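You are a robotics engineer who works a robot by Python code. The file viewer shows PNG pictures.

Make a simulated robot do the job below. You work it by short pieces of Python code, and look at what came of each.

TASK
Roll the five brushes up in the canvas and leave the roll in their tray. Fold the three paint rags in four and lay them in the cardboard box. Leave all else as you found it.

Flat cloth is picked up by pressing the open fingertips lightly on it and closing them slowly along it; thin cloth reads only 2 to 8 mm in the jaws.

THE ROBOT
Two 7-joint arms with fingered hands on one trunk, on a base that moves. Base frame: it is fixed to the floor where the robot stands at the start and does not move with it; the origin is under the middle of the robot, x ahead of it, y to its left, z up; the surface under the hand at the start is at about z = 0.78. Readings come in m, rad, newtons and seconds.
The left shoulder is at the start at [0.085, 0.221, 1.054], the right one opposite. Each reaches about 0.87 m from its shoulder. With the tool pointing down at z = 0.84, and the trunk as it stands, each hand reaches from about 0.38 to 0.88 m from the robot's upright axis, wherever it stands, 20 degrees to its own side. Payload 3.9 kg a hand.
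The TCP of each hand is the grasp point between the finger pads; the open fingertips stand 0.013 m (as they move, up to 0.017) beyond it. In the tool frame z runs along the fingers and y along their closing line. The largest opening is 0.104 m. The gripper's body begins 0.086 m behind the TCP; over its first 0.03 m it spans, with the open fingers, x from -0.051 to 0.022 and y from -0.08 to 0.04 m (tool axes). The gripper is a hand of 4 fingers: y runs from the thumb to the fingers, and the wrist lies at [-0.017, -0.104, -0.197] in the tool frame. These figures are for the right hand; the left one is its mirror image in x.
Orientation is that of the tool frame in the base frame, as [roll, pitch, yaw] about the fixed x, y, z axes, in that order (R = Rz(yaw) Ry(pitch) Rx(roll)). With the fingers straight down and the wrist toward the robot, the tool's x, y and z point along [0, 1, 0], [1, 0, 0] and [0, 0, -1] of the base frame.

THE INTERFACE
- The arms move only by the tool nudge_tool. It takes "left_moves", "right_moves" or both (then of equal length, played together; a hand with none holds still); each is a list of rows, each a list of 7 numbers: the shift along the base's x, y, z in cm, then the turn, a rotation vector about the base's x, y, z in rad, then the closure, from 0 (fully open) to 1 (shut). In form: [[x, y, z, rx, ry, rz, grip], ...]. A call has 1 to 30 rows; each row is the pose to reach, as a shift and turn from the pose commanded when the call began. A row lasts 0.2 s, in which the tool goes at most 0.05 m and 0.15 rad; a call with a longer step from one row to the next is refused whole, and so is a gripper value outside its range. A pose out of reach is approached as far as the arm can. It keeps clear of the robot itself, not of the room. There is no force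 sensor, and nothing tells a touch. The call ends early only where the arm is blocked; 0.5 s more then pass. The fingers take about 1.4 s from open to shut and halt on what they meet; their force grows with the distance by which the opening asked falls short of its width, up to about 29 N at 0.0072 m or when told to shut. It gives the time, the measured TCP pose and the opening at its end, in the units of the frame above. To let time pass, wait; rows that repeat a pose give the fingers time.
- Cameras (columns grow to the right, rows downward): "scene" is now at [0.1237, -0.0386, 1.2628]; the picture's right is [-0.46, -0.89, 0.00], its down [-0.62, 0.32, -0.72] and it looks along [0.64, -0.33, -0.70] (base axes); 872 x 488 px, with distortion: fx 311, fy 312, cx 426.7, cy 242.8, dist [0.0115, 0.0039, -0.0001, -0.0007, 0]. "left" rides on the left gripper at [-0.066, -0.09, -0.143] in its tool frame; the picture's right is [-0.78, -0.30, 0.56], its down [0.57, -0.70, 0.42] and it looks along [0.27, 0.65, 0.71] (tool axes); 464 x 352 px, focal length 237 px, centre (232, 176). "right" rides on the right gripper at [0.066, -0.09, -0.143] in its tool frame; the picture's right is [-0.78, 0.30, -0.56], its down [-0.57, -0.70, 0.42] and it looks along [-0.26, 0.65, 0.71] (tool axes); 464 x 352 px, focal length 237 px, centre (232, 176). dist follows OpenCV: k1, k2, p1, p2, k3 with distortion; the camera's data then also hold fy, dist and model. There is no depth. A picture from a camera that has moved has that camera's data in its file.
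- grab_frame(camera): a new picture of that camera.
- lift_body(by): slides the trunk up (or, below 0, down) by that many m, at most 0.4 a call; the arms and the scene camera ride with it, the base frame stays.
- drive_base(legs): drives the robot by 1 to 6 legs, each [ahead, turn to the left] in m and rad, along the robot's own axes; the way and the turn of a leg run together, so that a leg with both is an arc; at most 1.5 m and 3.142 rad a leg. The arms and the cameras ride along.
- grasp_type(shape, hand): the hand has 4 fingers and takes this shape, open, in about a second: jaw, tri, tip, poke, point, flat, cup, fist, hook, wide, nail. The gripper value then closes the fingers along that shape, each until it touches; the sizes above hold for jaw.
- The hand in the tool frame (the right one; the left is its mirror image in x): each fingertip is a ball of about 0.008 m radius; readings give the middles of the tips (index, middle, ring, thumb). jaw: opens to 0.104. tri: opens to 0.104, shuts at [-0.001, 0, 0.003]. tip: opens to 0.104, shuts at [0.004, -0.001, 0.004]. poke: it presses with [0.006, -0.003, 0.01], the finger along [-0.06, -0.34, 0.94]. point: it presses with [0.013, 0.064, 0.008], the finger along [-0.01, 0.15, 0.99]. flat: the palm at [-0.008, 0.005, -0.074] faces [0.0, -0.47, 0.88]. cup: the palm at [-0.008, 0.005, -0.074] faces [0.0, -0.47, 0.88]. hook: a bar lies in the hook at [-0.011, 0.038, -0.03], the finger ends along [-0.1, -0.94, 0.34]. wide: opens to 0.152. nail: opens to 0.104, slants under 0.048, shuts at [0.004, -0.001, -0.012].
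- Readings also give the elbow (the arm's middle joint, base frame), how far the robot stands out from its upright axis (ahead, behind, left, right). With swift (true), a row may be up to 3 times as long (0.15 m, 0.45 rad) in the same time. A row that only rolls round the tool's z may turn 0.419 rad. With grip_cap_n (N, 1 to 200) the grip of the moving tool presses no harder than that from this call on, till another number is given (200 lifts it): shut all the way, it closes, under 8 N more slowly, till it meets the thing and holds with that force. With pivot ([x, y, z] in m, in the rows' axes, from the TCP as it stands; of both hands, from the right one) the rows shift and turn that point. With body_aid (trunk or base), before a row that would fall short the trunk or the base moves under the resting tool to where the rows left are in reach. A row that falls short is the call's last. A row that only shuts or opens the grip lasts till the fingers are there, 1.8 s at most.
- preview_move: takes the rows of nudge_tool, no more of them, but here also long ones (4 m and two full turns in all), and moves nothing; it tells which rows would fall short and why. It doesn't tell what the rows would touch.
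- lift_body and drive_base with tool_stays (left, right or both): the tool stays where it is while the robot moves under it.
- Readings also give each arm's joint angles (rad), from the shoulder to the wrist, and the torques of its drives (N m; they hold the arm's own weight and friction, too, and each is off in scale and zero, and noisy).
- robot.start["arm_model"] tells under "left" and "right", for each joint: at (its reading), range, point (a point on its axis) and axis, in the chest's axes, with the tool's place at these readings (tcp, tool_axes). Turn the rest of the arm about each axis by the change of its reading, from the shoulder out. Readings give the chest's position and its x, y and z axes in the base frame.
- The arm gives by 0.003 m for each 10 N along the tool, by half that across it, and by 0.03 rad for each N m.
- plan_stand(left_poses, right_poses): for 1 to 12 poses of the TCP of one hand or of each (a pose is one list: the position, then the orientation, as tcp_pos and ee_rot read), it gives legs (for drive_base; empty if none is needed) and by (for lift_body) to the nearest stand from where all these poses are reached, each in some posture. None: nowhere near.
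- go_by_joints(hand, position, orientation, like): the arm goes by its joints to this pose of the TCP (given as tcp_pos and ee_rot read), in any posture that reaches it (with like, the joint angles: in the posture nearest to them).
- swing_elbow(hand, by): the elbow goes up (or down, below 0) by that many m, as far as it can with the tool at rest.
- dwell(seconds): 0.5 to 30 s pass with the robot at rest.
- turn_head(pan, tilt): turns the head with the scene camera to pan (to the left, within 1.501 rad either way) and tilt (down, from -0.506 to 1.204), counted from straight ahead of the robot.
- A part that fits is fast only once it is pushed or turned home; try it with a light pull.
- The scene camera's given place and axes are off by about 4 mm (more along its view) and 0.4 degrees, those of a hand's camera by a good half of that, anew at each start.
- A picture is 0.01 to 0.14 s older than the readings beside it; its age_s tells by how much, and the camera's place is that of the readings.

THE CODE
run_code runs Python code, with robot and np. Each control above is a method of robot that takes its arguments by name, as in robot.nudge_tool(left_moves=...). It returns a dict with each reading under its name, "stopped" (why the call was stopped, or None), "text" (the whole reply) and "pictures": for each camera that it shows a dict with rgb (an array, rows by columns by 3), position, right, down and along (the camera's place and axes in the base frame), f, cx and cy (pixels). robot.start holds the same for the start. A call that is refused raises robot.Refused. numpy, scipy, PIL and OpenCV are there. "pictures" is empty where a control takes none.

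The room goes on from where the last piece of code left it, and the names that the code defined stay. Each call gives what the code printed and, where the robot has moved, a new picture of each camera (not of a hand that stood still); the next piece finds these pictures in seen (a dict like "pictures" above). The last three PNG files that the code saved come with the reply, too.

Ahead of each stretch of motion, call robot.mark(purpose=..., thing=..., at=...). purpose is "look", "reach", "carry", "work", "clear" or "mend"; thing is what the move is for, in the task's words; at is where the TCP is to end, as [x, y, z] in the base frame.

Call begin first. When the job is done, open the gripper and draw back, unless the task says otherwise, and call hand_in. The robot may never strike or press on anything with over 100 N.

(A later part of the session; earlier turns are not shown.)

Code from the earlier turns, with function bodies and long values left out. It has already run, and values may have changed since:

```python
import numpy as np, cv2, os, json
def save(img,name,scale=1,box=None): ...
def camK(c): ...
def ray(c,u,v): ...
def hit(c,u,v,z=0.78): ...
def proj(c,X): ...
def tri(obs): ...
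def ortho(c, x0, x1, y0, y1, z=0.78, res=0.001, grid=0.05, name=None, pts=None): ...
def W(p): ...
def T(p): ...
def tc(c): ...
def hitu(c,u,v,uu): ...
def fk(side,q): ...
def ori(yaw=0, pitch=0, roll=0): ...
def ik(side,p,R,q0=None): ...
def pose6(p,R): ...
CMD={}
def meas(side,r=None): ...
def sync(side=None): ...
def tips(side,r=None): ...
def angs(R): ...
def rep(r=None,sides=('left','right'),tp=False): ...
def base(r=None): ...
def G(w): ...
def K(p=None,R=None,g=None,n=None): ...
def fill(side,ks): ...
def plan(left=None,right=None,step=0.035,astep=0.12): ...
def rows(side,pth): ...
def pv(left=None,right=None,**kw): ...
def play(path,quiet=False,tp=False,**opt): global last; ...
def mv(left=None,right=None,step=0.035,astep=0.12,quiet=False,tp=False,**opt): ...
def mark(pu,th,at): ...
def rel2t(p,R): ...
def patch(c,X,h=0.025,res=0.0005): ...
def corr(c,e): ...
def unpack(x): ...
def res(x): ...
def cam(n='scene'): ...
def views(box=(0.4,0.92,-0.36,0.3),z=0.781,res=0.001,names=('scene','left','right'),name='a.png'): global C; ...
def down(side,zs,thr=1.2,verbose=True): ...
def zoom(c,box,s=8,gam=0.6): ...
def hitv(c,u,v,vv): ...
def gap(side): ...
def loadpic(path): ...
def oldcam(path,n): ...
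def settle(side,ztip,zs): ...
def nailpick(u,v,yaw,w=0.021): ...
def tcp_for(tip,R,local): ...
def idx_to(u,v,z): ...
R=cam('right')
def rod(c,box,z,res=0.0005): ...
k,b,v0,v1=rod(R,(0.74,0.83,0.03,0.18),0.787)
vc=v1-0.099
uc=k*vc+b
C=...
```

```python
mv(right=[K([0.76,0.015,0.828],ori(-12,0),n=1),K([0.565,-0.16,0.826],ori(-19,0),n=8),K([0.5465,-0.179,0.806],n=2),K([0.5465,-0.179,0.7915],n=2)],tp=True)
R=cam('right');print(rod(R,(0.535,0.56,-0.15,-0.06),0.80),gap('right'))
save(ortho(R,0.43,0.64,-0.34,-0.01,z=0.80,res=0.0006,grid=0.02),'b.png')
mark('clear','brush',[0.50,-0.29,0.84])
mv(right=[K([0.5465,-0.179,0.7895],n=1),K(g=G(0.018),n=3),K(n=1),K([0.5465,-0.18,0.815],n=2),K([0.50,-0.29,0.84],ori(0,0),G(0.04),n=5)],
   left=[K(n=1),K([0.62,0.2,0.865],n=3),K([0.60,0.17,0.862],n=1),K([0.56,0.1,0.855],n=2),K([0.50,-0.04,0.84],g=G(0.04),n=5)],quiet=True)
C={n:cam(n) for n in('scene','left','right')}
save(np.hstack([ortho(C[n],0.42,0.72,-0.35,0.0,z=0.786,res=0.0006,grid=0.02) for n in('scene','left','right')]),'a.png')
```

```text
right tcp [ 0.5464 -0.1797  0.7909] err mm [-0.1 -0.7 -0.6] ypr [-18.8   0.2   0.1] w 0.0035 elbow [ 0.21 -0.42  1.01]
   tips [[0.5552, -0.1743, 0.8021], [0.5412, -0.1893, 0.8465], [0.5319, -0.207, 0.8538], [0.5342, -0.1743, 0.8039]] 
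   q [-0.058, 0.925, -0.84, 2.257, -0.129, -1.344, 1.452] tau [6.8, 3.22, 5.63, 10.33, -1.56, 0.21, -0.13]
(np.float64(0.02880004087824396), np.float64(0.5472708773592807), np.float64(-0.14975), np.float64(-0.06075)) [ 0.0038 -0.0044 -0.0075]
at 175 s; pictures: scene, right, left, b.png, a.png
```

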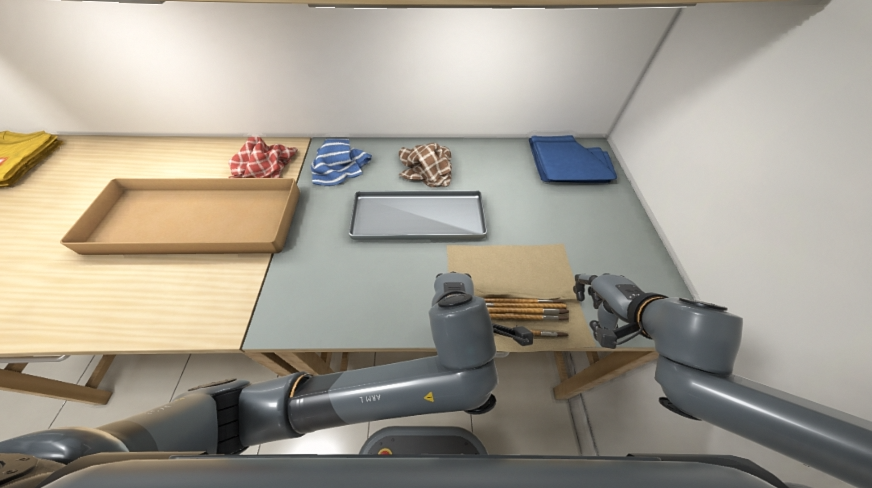

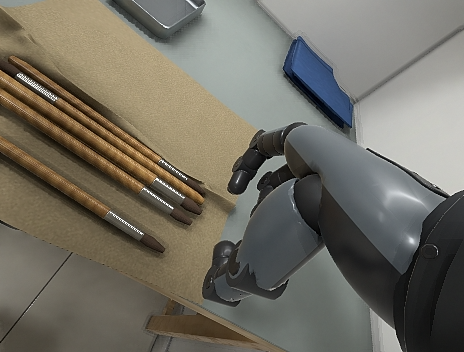

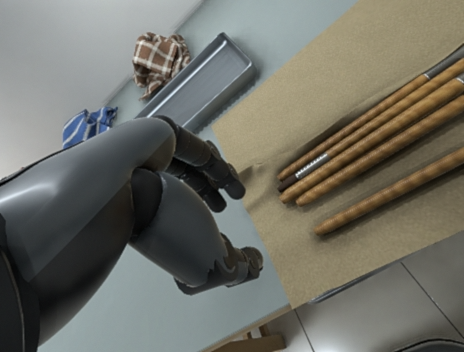

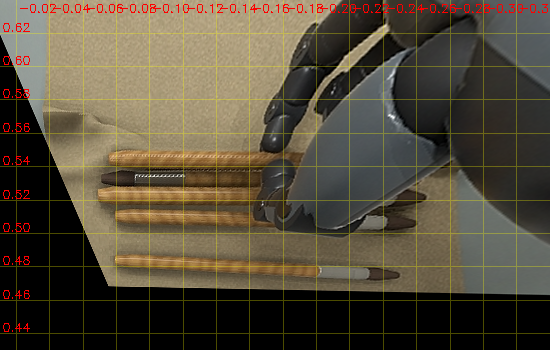

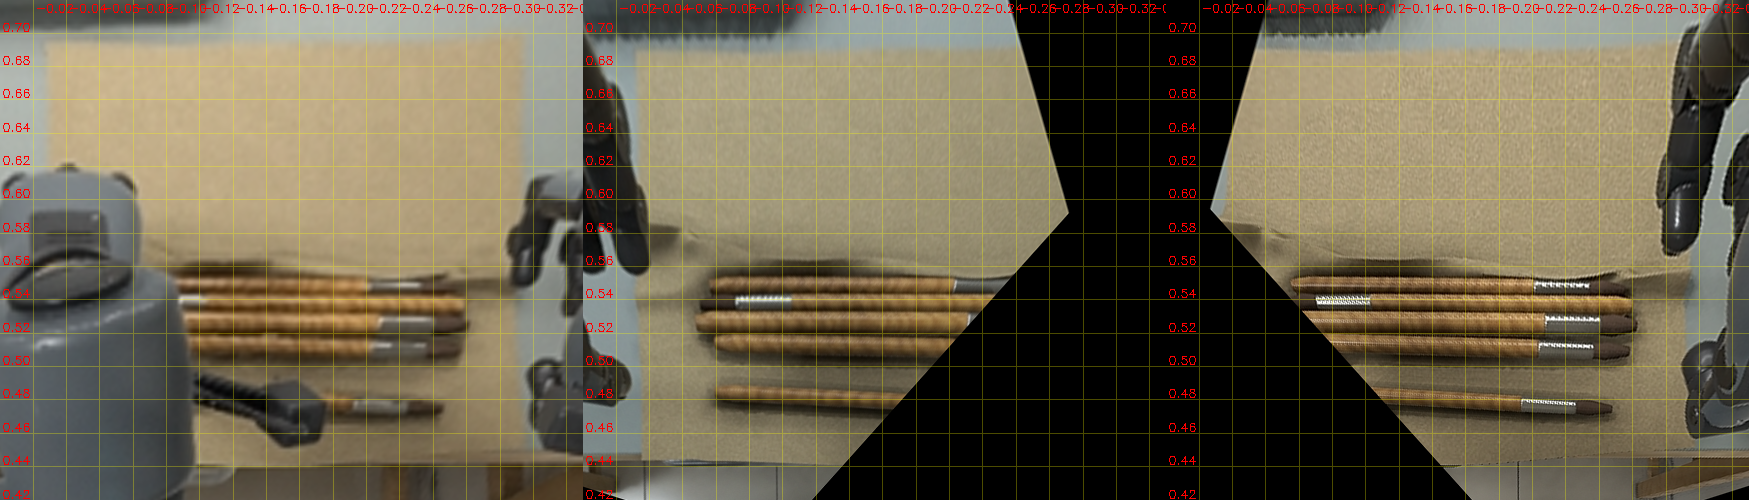

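```python
rep(tp=False)
mark('reach','canvas',[0.483,-0.304,0.791])
last=robot.swing_elbow(hand='right',by=-0.08);rep(sides=['right'])
last=robot.grasp_type(shape='tri',hand='right');CMD['right'][2]=0.
mv([K([0.479,-0.043,0.815],ori(),G(0.032),n=5),K(n=1),K([0.479,-0.043,0.797],n=2),K([0.479,-0.043,0.7915],n=1)],
   [K([0.483,-0.304,0.815],ori(),G(0.032),n=5),K(n=1),K([0.483,-0.304,0.797],n=2),K([0.483,-0.304,0.7915],n=1)],tp=True,grip_cap_n=200)
C={n:cam(n) for n in('scene','left','right')}
save(np.hstack([ortho(C[n],0.42,0.62,-0.35,0.0,z=0.782,res=0.0005,grid=0.02) for n in('left','right')]),'a.png')
```

```text
left tcp [ 0.5006 -0.039   0.8399] err mm [ 0.6  1.  -0.1] ypr [-0.   0.   0.2] w 0.0398 elbow [0.3  0.29 0.94]
right tcp [ 0.4994 -0.2912  0.8403] err mm [-0.6 -1.2  0.3] ypr [-0.   0.2  0.1] w 0.0405 elbow [ 0.15 -0.48  1.21]
right tcp [ 0.4995 -0.291   0.84  ] err mm [-0.5 -1.   0. ] ypr [0.  0.  0.1] w 0.0405 elbow [ 0.09 -0.45  1.13]
left tcp [ 0.4783 -0.0416  0.7934] err mm [-0.7  1.4  1.9] ypr [ 0.   0.1 -0.1] w 0.0326 elbow [0.28 0.3  0.93]
   tips [[0.5026, -0.0504, 0.7893], [0.5021, -0.0304, 0.7893], [0.4711, -0.0116, 0.8474], [0.4535, -0.0416, 0.7901]] 
   q [0.251, 0.307, -1.361, 1.976, -0.344, -1.628, 1.417] tau [3.1, -3.06, 2.65, 6.38, -0.57, 0.42, 0.22]
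right tcp [ 0.4826 -0.3039  0.7927] err mm [-0.4  0.1  1.2] ypr [0.  0.1 0.1] w 0.0302 elbow [ 0.07 -0.44  1.11]
   tips [[0.5064, -0.2948, 0.7891], [0.5069, -0.3142, 0.7891], [0.4756, -0.3337, 0.8468], [0.4582, -0.3038, 0.7894]] 
   q [-0.731, 1.091, -0.216, 2.334, 0.106, -0.712, 0.911] tau [2.05, 5.28, 5.0, 8.36, -1.0, 0.49, -0.15]
at 179 s; pictures: scene, right, left, a.png
```

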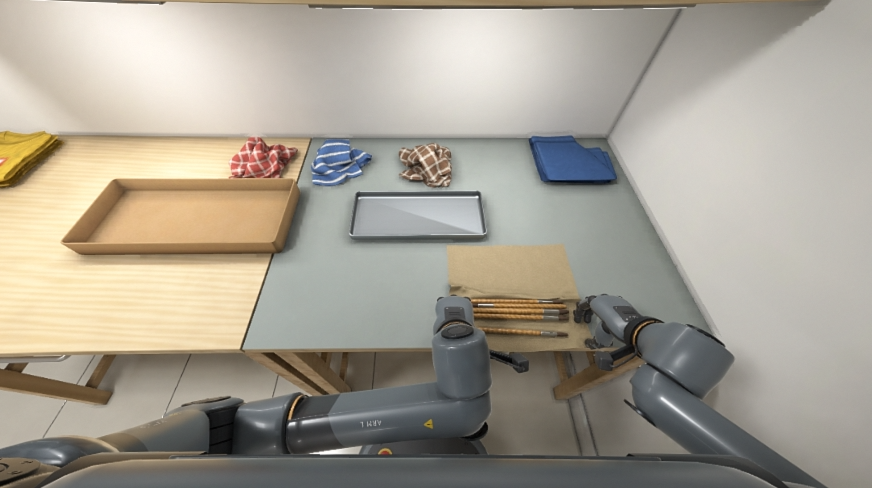

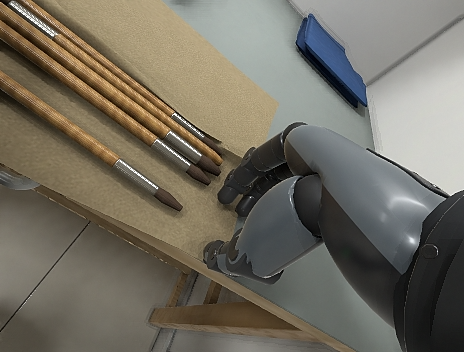

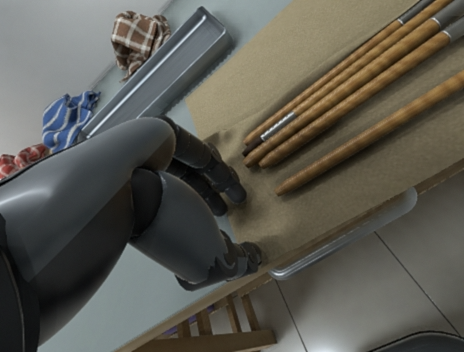

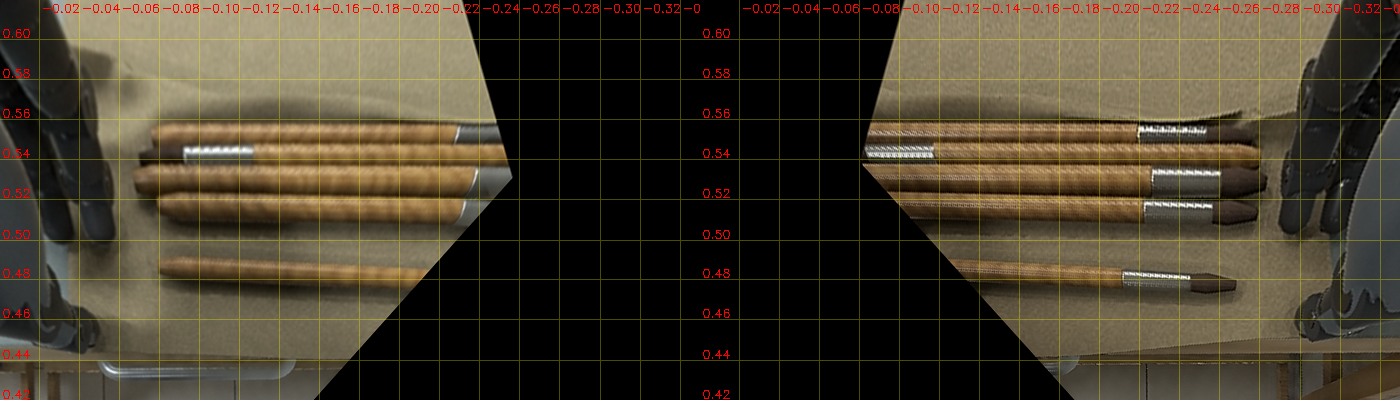

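```python
last=robot.swing_elbow(hand='right',by=-0.1);rep(sides=['right'])
mark('work','canvas',[0.499,-0.304,0.791])
mv([K([0.495,-0.043,0.791],g=1.0,n=9),K(n=3)],[K([0.499,-0.304,0.7908],g=1.0,n=9),K(n=3)],tp=True,grip_cap_n=15)
print(gap('left'),gap('right'))
Ca={n:cam(n) for n in('left','right')}
mv([K([0.50,-0.042,0.812],n=3)],[K([0.503,-0.305,0.812],n=3)],tp=True)
print(gap('left'),gap('right'))
C={n:cam(n) for n in('scene','left','right')}
save(np.hstack([zoom(c,(150,150,330,330),3,0.7) for c in(Ca['left'],Ca['right'])]),'a.png')
save(np.hstack([zoom(c,(150,150,330,330),3,0.7) for c in(C['left'],C['right'])]),'b.png')
```

```text
right tcp [ 0.4824 -0.3038  0.7925] err mm [-0.6  0.2  1. ] ypr [0.  0.  0.1] w 0.0314 elbow [ 0.03 -0.33  1.01]
left tcp [ 0.4937 -0.0431  0.7922] err mm [-1.3 -0.1  1.2] ypr [-0.1  0.1  0. ] w 0.006 elbow [0.3  0.3  0.93]
   tips [[0.5015, -0.0499, 0.7894], [0.499, -0.032, 0.7921], [0.488, -0.0134, 0.8562], [0.4929, -0.0437, 0.7928]] 
   q [0.283, 0.305, -1.339, 1.953, -0.304, -1.609, 1.412] tau [4.91, -2.56, 4.55, 5.62, -0.89, 0.12, 0.27]
right tcp [ 0.4993 -0.3036  0.7943] err mm [0.3 0.4 3.5] ypr [0.  0.1 0.1] w 0.0001 elbow [ 0.04 -0.33  1.  ]
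   tips [[0.5019, -0.2967, 0.7899], [0.5002, -0.3143, 0.7897], [0.4922, -0.3335, 0.8504], [0.4939, -0.3043, 0.7902]] 
   q [-0.641, 0.548, -0.087, 2.33, 0.255, -0.963, 0.304] tau [0.85, 3.89, 4.21, 9.49, -0.86, 0.53, -0.15]
[-0.0074 -0.0099 -0.0209] [-0.008  -0.0097 -0.0175]
left tcp [ 0.499  -0.0408  0.811 ] err mm [-1.   1.2 -1. ] ypr [-0.1 -0.   0.1] w 0.0004 elbow [0.3  0.3  0.94]
   tips [[0.5069, -0.0475, 0.8072], [0.5051, -0.0296, 0.8068], [0.4924, -0.0105, 0.8667], [0.4931, -0.0408, 0.809]] 
   q [0.293, 0.298, -1.311, 1.993, -0.288, -1.653, 1.375] tau [5.98, -4.15, 4.4, 7.39, -1.27, 0.29, 0.27]
right tcp [ 0.5036 -0.3045  0.8133] err mm [0.6 0.5 1.3] ypr [0.  0.  0.1] w 0.0001 elbow [ 0.05 -0.34  1.  ]
   tips [[0.5082, -0.2975, 0.8092], [0.5079, -0.3154, 0.8087], [0.4967, -0.3345, 0.8726], [0.4975, -0.3045, 0.8101]] 
   q [-0.63, 0.569, -0.059, 2.375, 0.286, -1.018, 0.314] tau [2.38, 3.79, 4.48, 10.86, -1.1, 0.71, -0.17]
[-0.0022 -0.0041 -0.0168] [-0.0053 -0.0056 -0.0168]
at 184 s; pictures: scene, right, left, a.png, b.png
```

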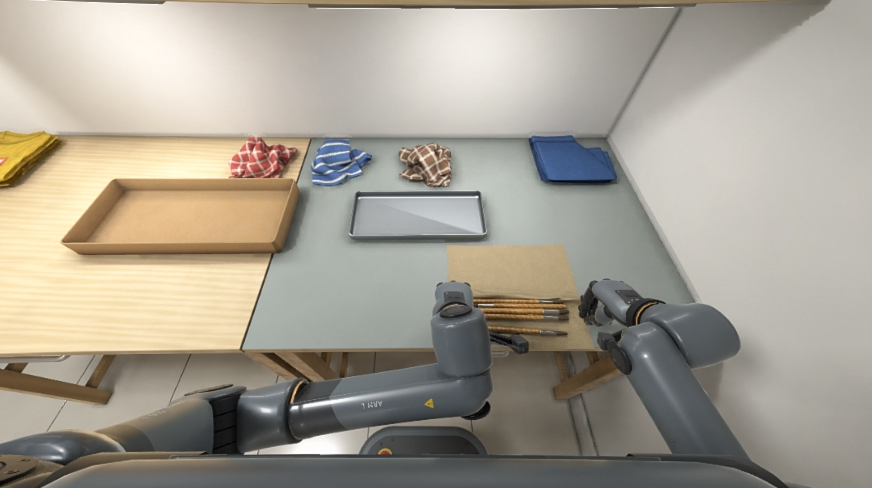

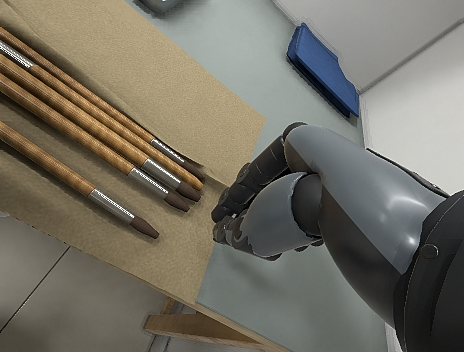

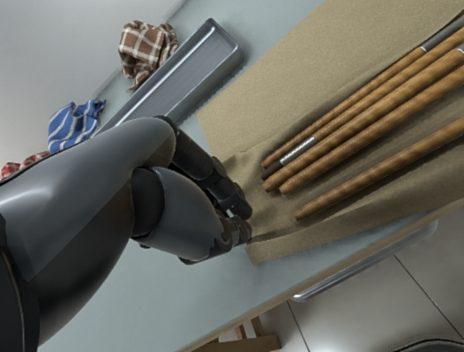

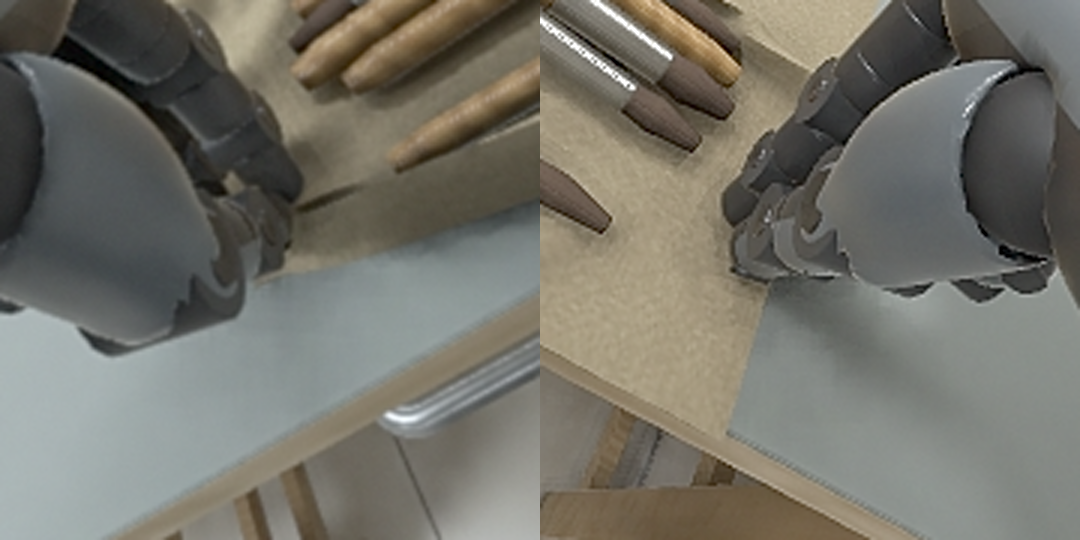

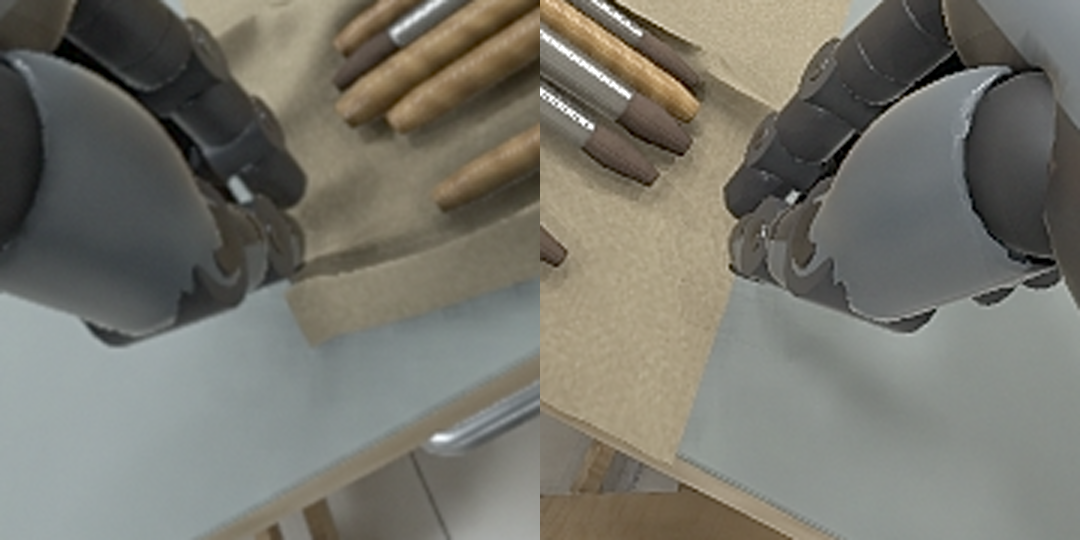

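```python
mark('mend','canvas',[0.445,-0.266,0.79])
last=robot.drive_base(legs=[[-0.07,0]],tool_stays='both')
sync();rep();print(base())
TH25=ori(0,25)
def tri_local(w): return np.array([0,w/2+0.008,0.004])
def fing(u,v,z,R,w): return np.array([u,v,z])-R@tri_local(w)
o=pv([K(fing(0.478,-0.077,0.81,TH25,0.035),TH25),K(fing(0.452,-0.077,0.789,TH25,0.0))],[K(fing(0.478,-0.266,0.81,TH25,0.035),TH25),K(fing(0.452,-0.266,0.789,TH25,0.0))])
C={n:cam(n) for n in('scene','left','right')}
save(np.hstack([ortho(C[n],0.40,0.62,-0.35,0.0,z=0.782,res=0.0005,grid=0.02) for n in('left','right')]),'a.png')
```

```text
left tcp [ 0.499  -0.0411  0.8115] err mm [0. 0. 0.] ypr [-0.  -0.   0.1] w 0.0004 elbow [0.26 0.29 0.95]
right tcp [ 0.5021 -0.3063  0.813 ] err mm [0. 0. 0.] ypr [0.  0.  0.1] w 0.0001 elbow [ 0.06 -0.36  0.97]
[ 0.0624  0.0277 -0.0016]
every row is in reach
left fingertips at the last pose, as now bent (base frame): [[0.42, -0.182, 0.788], [0.42, -0.164, 0.787], [0.391, -0.138, 0.846], [0.413, -0.173, 0.786]]
right fingertips at the last pose, as now bent (base frame): [[0.382, -0.352, 0.788], [0.376, -0.37, 0.787], [0.338, -0.38, 0.841], [0.372, -0.357, 0.785]]
at 187 s; pictures: scene, a.png
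```

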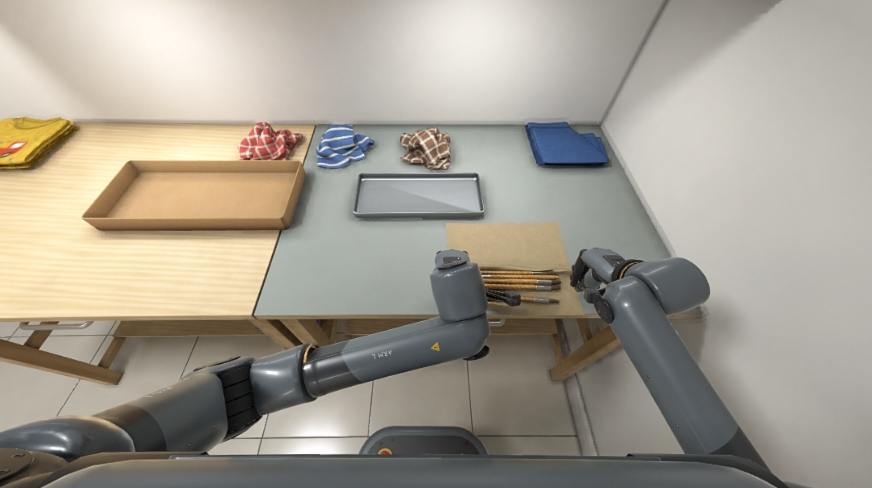

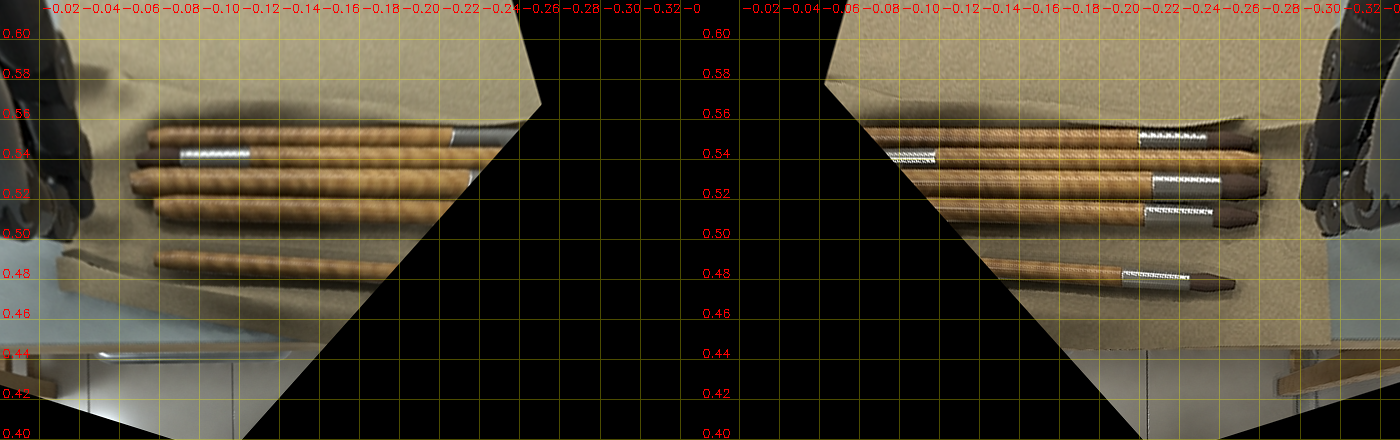

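```python
TH30=ori(0,30);c30=np.cos(np.radians(30))
VL,VR=-0.075,-0.266
def edgeK(uf,v,z,ut=0.4365,n=None,shut=False):
    w=max((uf-ut)/c30-0.016,0.0)
    return K(fing(uf,v,z,TH30,w),TH30,1.0 if shut else G(w),n)
Lk=[edgeK(0.472,VL,0.815,n=5),edgeK(0.472,VL,0.798,n=2),edgeK(0.472,VL,0.7875,n=2),edgeK(0.454,VL,0.7875,ut=0.425,n=4),edgeK(0.456,VL,0.7945,ut=0.427,n=1),edgeK(0.486,VL,0.7935,ut=0.4355,n=7),K(n=1)]
Rk=[edgeK(0.462,VR,0.815,ut=0.425,n=5),edgeK(0.46,VR,0.80,ut=0.425,n=2),K(n=2),K(n=4),edgeK(0.46,VR,0.7935,ut=0.427,n=1),edgeK(0.486,VR+0.008,0.7935,ut=0.4345,n=7),K(n=1)]
pv(Lk,Rk)
mv(Lk,Rk,tp=True,grip_cap_n=200)
C={n:cam(n) for n in('scene','left','right')}
save(np.hstack([ortho(C[n],0.40,0.62,-0.35,0.0,z=0.782,res=0.0005,grid=0.02) for n in('left','right')]),'a.png')
```

```text
every row is in reach
left fingertips at the last pose, as now bent (base frame): [[0.436, -0.184, 0.781], [0.436, -0.165, 0.78], [0.402, -0.138, 0.836], [0.429, -0.175, 0.779]]
right fingertips at the last pose, as now bent (base frame): [[0.399, -0.348, 0.781], [0.392, -0.365, 0.781], [0.35, -0.375, 0.834], [0.389, -0.353, 0.779]]
left tcp [ 0.4571 -0.0754  0.7819] err mm [-1.7 -0.4 -0.5] ypr [ 0.  30.1  0.2] w 0.043 elbow [0.24 0.28 0.94]
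   tips [[0.4838, -0.0845, 0.7933], [0.4842, -0.0647, 0.7931], [0.4235, -0.0457, 0.8247], [0.4327, -0.0754, 0.7647]] 
   q [0.363, 0.236, -1.553, 1.613, -0.815, -1.518, 1.756] tau [5.52, -4.88, 4.05, 7.38, -1.12, -0.11, 0.3]
right tcp [ 0.4606 -0.2576  0.7819] err mm [ 2.4  0.4 -0.2] ypr [-0.  29.8 -0.2] w 0.0423 elbow [-0.06 -0.23  0.99]
   tips [[0.4886, -0.2486, 0.7931], [0.4883, -0.2687, 0.7937], [0.4269, -0.2869, 0.8254], [0.4362, -0.2584, 0.7642]] 
   q [-0.777, 0.188, -0.194, 2.149, -0.108, -0.209, 0.206] tau [-0.29, -0.71, 1.75, 12.5, -0.97, 0.9, -0.14]
at 194 s; pictures: scene, right, left, a.png
```

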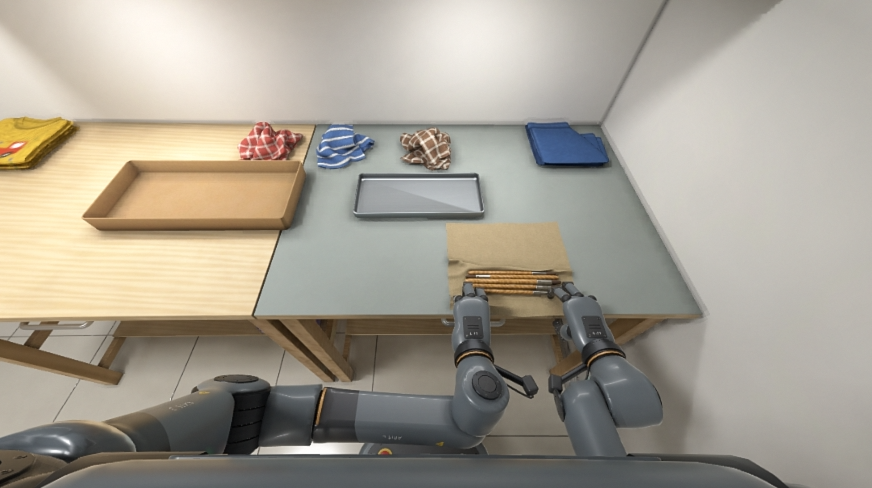

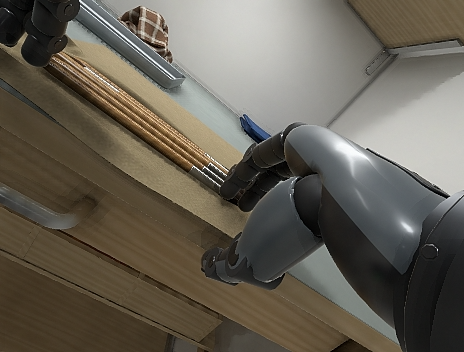

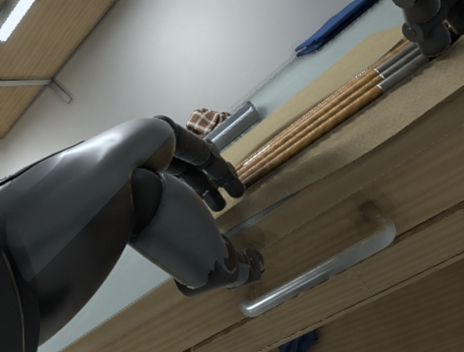

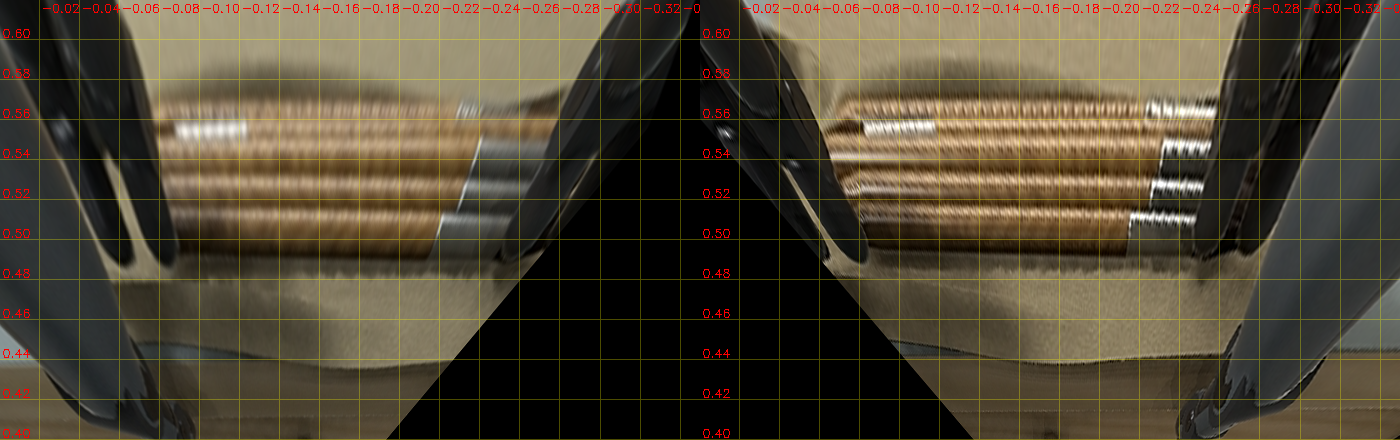

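```python
mark('work','canvas',[0.445,-0.262,0.788])
VL,VR=-0.073,-0.266
mv([edgeK(0.480,VL,0.7925,ut=0.4375,n=1),edgeK(0.480,VL,0.7865,ut=0.4375,n=2),edgeK(0.457,VL,0.7865,ut=0.4365,n=7),K(n=1)],
   [edgeK(0.474,VR,0.7925,ut=0.4345,n=1),edgeK(0.474,VR,0.7865,ut=0.4345,n=2),edgeK(0.455,VR,0.7865,ut=0.4345,n=7),K(n=1)],tp=True)
C={n:cam(n) for n in('scene','left','right')}
save(np.hstack([zoom(c,(150,140,340,330),4,0.7) for c in(C['left'],C['right'])]),'b.png')
```

```text
left tcp [ 0.4448 -0.0723  0.7853] err mm [0.  0.7 1.3] ypr [ 0.3 30.4  0.2] w 0.0079 elbow [0.24 0.28 0.93]
   tips [[0.4559, -0.0805, 0.7876], [0.457, -0.0611, 0.7887], [0.4108, -0.0426, 0.8279], [0.439, -0.0743, 0.7804]] 
   q [0.339, 0.244, -1.567, 1.642, -0.845, -1.543, 1.751] tau [2.79, -3.19, 2.78, 5.8, 0.01, 0.11, 0.1]
right tcp [ 0.4435 -0.265   0.7869] err mm [0.8 1.  2.9] ypr [ 0.1 29.9 -0.2] w 0.0069 elbow [-0.08 -0.23  1.  ]
   tips [[0.4537, -0.2569, 0.7887], [0.4551, -0.2758, 0.79], [0.4099, -0.295, 0.8324], [0.438, -0.265, 0.7827]] 
   q [-0.833, 0.216, -0.185, 2.176, -0.094, -0.175, 0.211] tau [-2.06, -0.26, 1.72, 9.61, -0.78, 0.26, -0.16]
at 196 s; pictures: scene, right, left, b.png
```

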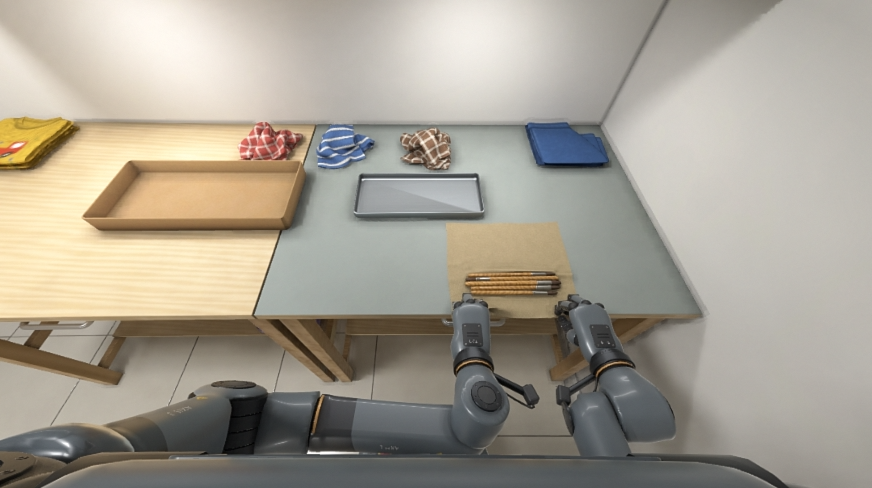

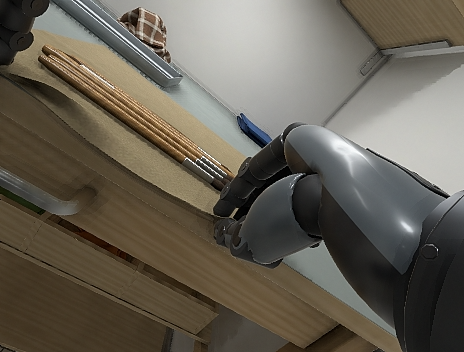

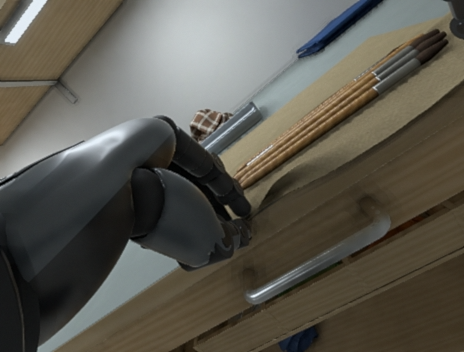

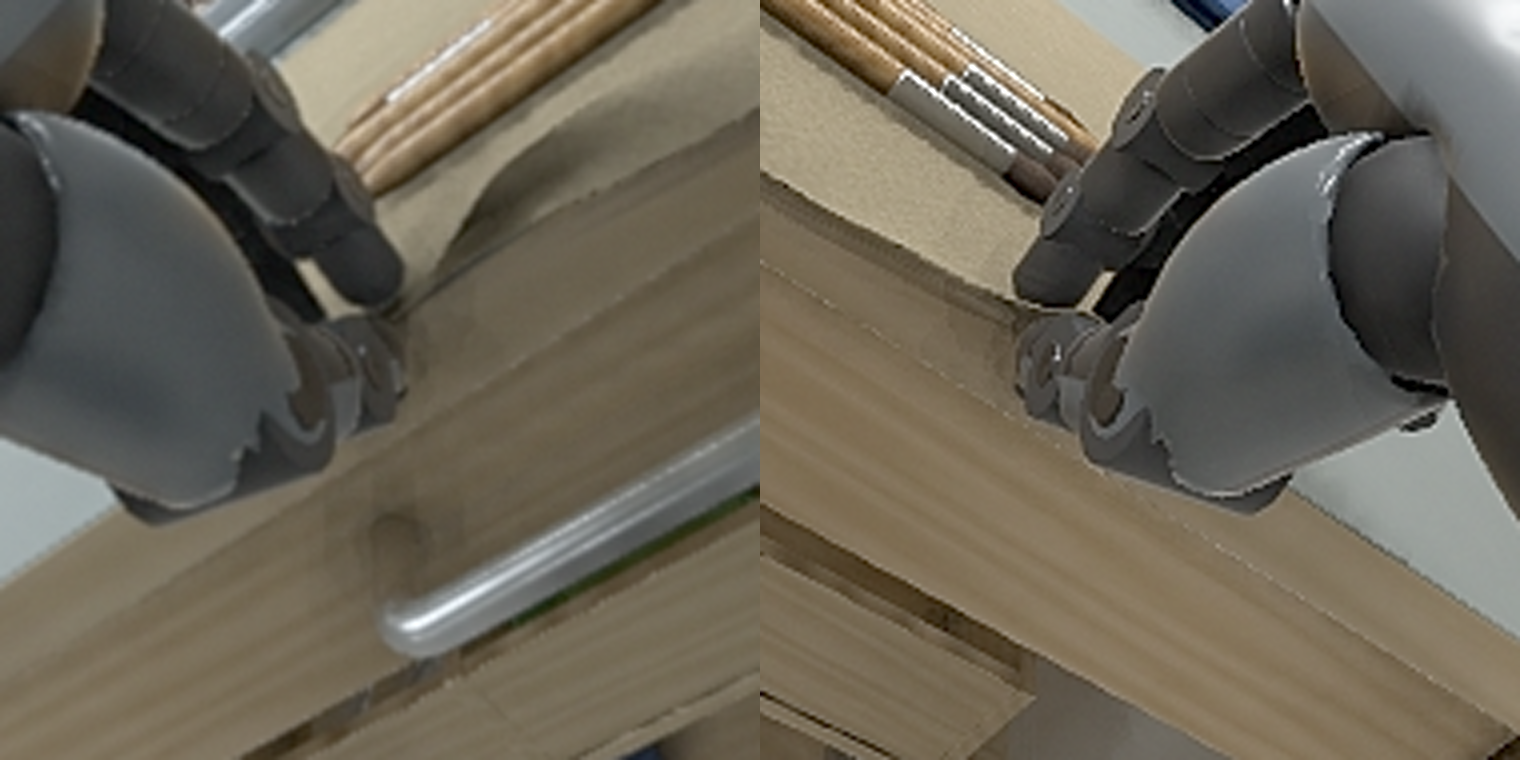

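```python
def bright(im,g=0.6): return (255*(im/255.)**g).astype(np.uint8)
save(np.vstack([bright(ortho(C[n],0.40,0.52,-0.35,0.0,z=0.781,res=0.00035,grid=0.02)) for n in('scene','left','right')]),'a.png')
save(np.vstack([zoom(C['right'],(0,0,280,280),4,0.6)]),'b.png')
```

```text
at 196 s; pictures: a.png, b.png
```

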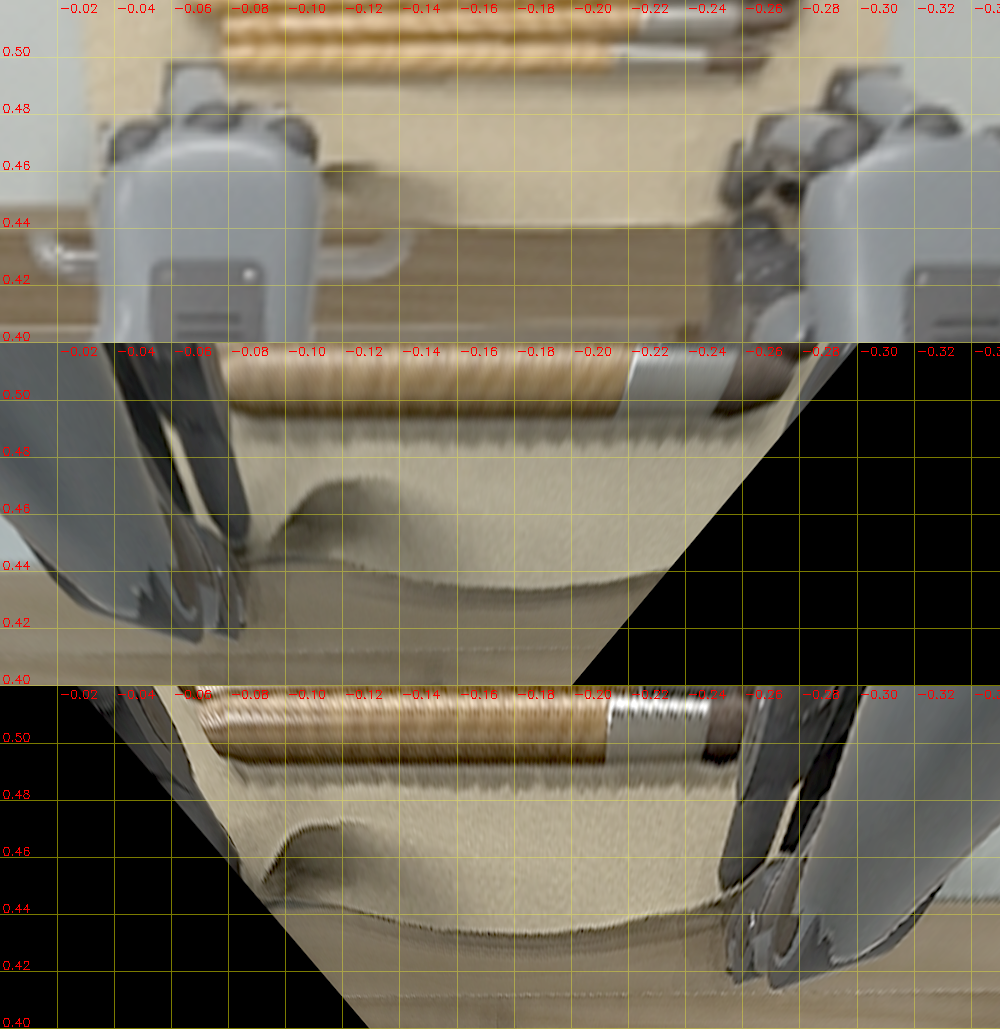

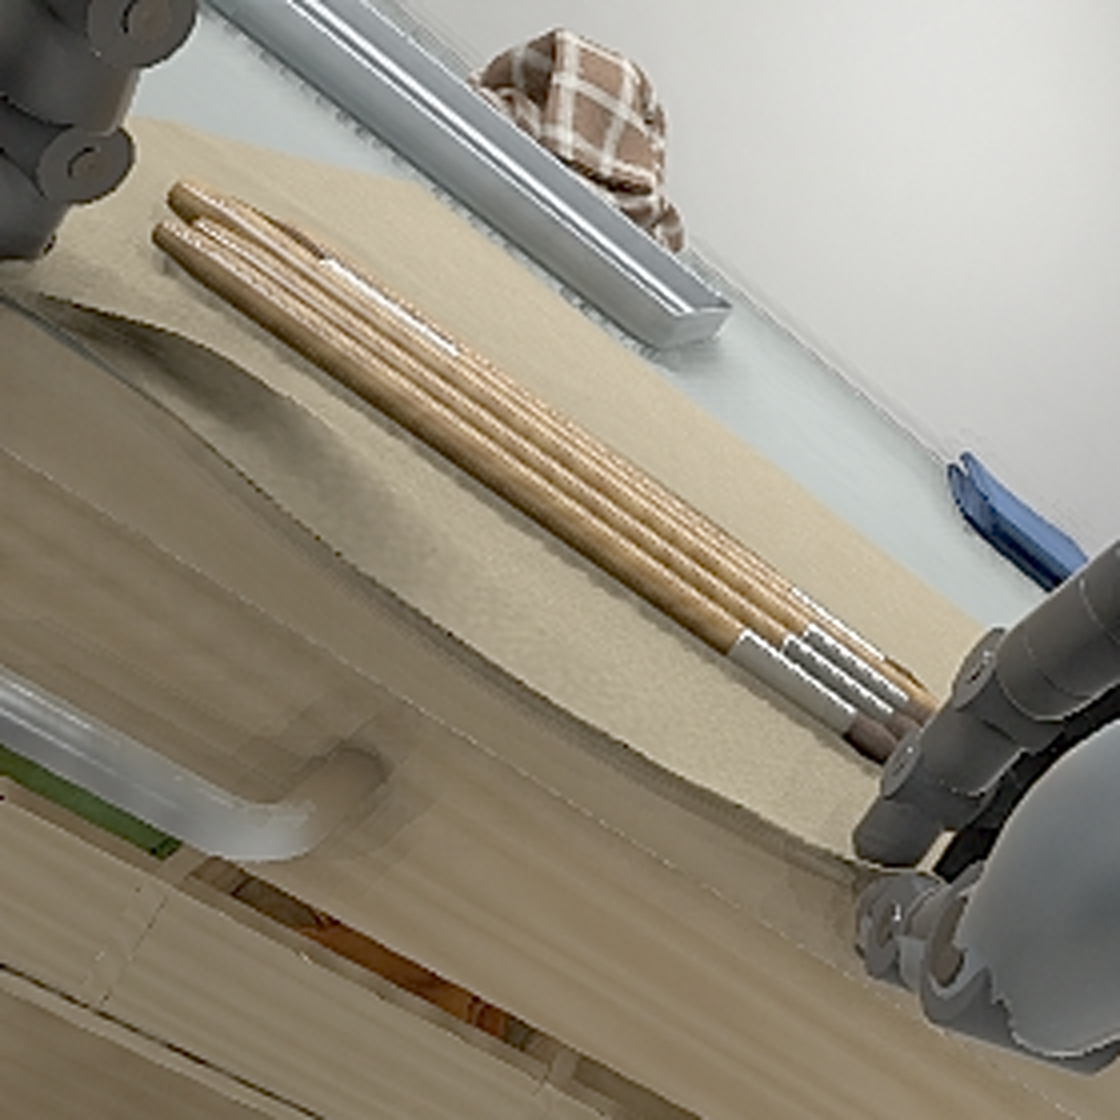

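```python
R00=ori(0,0)
VL,VR=-0.075,-0.259
def topK(uf,v,z,w,R=None,n=None):
    R=R00 if R is None else R
    return K(fing(uf,v,z,R,w),R,G(w),n)
mv([edgeK(0.459,-0.073,0.80,ut=0.43,n=2),topK(0.482,VL,0.803,0.055,n=5),topK(0.484,VL,0.7935,0.06,n=1),topK(0.531,VL,0.793,0.062,n=10),K(n=1)],
   [edgeK(0.457,-0.266,0.80,ut=0.428,n=2),topK(0.482,VR,0.803,0.055,n=5),topK(0.484,VR,0.7935,0.06,n=1),topK(0.531,VR,0.793,0.06,n=10),K(n=1)],tp=True)
C={n:cam(n) for n in('scene','left','right')}
save(np.hstack([ortho(C[n],0.42,0.72,-0.35,0.0,z=0.784,res=0.0006,grid=0.02) for n in('scene','left','right')]),'a.png')
```

```text
left tcp [ 0.492  -0.0758  0.7971] err mm [ 0.  -0.8  0.1] ypr [-0.   0.1  0.2] w 0.0618 elbow [0.26 0.26 0.94]
   tips [[0.5303, -0.0853, 0.7932], [0.5309, -0.0644, 0.7933], [0.4843, -0.0461, 0.851], [0.4533, -0.0764, 0.7944]] 
   q [0.393, 0.157, -1.215, 1.738, -0.216, -1.55, 1.328] tau [7.55, -5.29, 5.18, 7.0, -1.26, 0.3, 0.26]
right tcp [ 0.4937 -0.2587  0.798 ] err mm [0.7 0.3 1. ] ypr [-0.   0.2  0.2] w 0.0612 elbow [ 0.05 -0.31  0.95]
   tips [[0.5321, -0.2482, 0.7942], [0.5319, -0.27, 0.7947], [0.487, -0.2886, 0.8517], [0.4542, -0.259, 0.7949]] 
   q [-0.382, 0.443, -0.202, 2.224, 0.14, -1.119, 0.351] tau [4.82, 3.11, 4.11, 11.75, -1.07, 0.69, -0.16]
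at 201 s; pictures: scene, right, left, a.png
```

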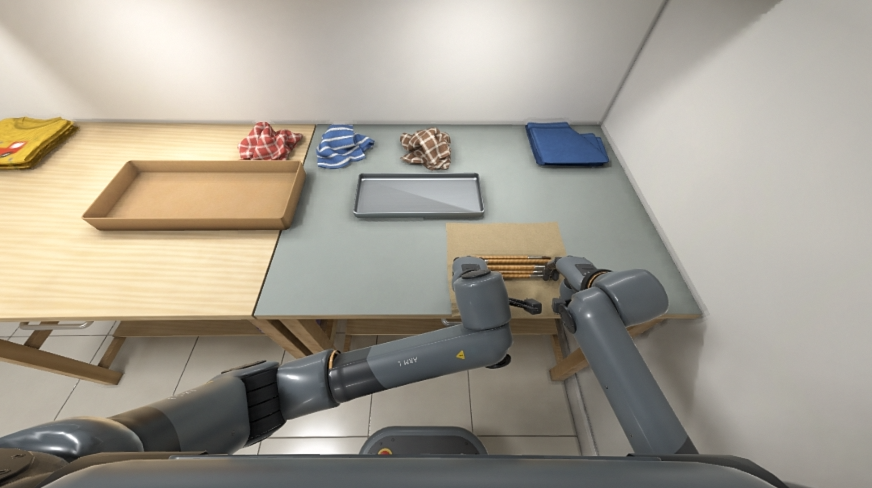

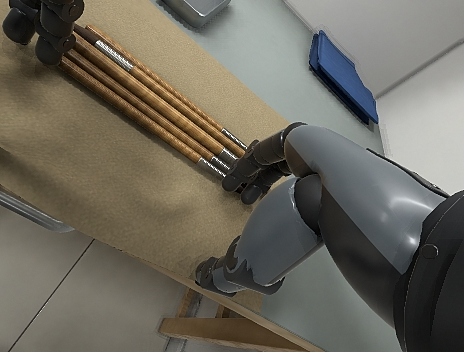

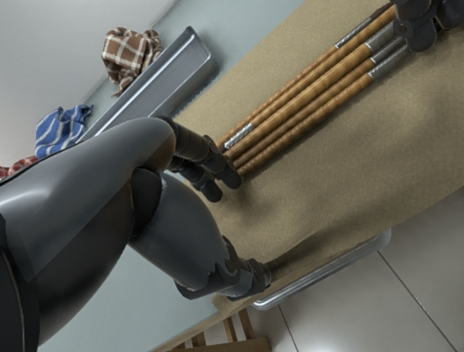

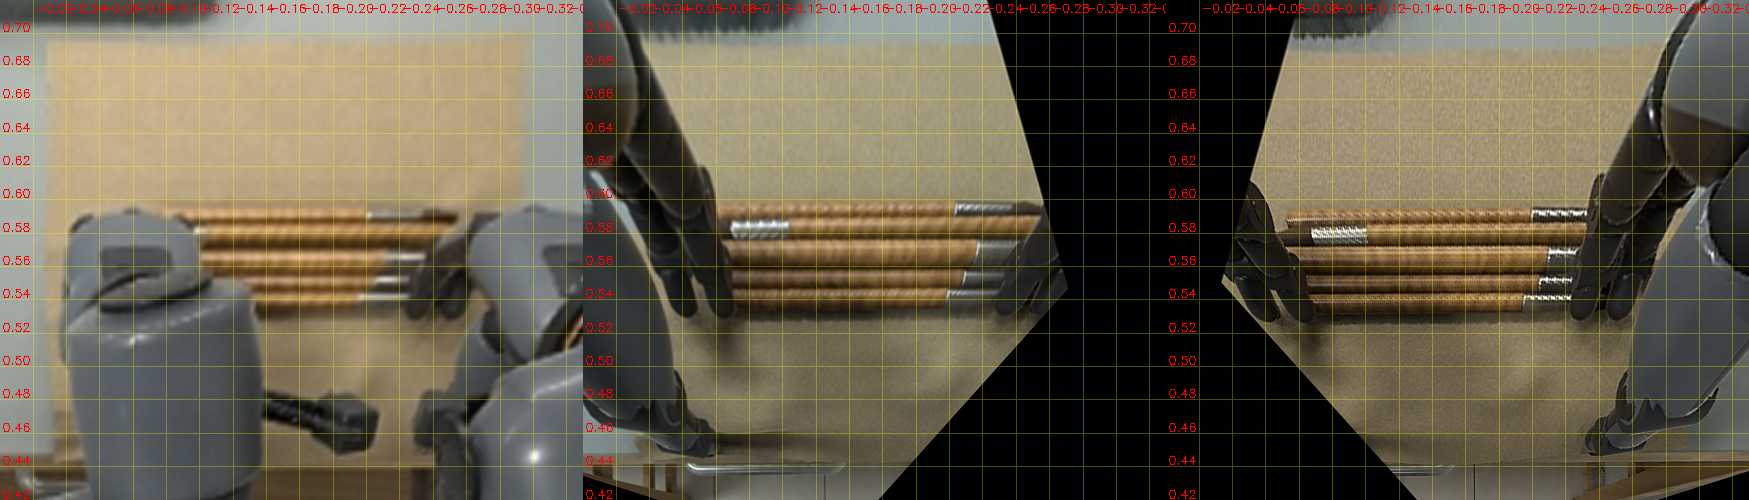

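```python
mark('work','canvas',[0.515,-0.262,0.791])
VL,VR=-0.073,-0.266
mv([K([0.492,VL,0.795],g=G(0.056),n=1),K([0.492,VL,0.7905],n=2)],[K([0.492,VR,0.795],g=G(0.056),n=1),K([0.492,VR,0.79],n=2)],tp=True)
mv([K([0.506,VL,0.7905],g=G(0.026),n=8)],[K([0.506,VR,0.79],g=G(0.026),n=8)],tp=True)
C={n:cam(n) for n in('left','right')}
save(np.hstack([zoom(c,(130,140,350,340),4,0.7) for c in(C['left'],C['right'])]),'b.png')
```

```text
left tcp [ 0.4931 -0.0733  0.7923] err mm [ 1.1 -0.3  1.8] ypr [-0.   0.2  0.1] w 0.0526 elbow [0.26 0.26 0.94]
   tips [[0.5284, -0.0834, 0.7885], [0.5283, -0.062, 0.7881], [0.4853, -0.0435, 0.8461], [0.46, -0.0725, 0.7889]] 
   q [0.386, 0.164, -1.218, 1.735, -0.222, -1.536, 1.333] tau [5.87, -3.34, 3.48, 6.31, -0.59, 0.13, 0.34]
right tcp [ 0.4939 -0.2643  0.7927] err mm [1.9 1.7 2.7] ypr [-0.   0.3  0.1] w 0.054 elbow [ 0.04 -0.31  0.95]
   tips [[0.5305, -0.2542, 0.7892], [0.529, -0.2752, 0.7887], [0.4872, -0.2942, 0.8464], [0.4598, -0.265, 0.7896]] 
   q [-0.387, 0.45, -0.188, 2.206, 0.157, -1.094, 0.339] tau [2.56, 2.21, 3.15, 8.4, -0.7, -0.02, -0.26]
left tcp [ 0.5062 -0.0731  0.7939] err mm [ 0.2 -0.1  3.4] ypr [-0.1  0.1 -0.1] w 0.0267 elbow [0.26 0.26 0.94]
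   tips [[0.5257, -0.082, 0.7903], [0.5276, -0.0621, 0.7895], [0.4985, -0.0431, 0.8477], [0.4835, -0.0734, 0.7907]] 
   q [0.405, 0.155, -1.194, 1.703, -0.201, -1.515, 1.318] tau [6.39, -3.81, 4.39, 5.19, -0.58, -0.05, 0.09]
right tcp [ 0.5073 -0.2648  0.7937] err mm [1.3 1.2 3.7] ypr [-0.   0.3  0.1] w 0.025 elbow [ 0.06 -0.32  0.95]
   tips [[0.5283, -0.2552, 0.7884], [0.5283, -0.2761, 0.7899], [0.5005, -0.2946, 0.8474], [0.4842, -0.2641, 0.7907]] 
   q [-0.34, 0.45, -0.188, 2.173, 0.168, -1.108, 0.34] tau [3.4, 2.8, 2.54, 7.46, -0.53, 0.11, -0.21]
at 204 s; pictures: scene, right, left, b.png
```

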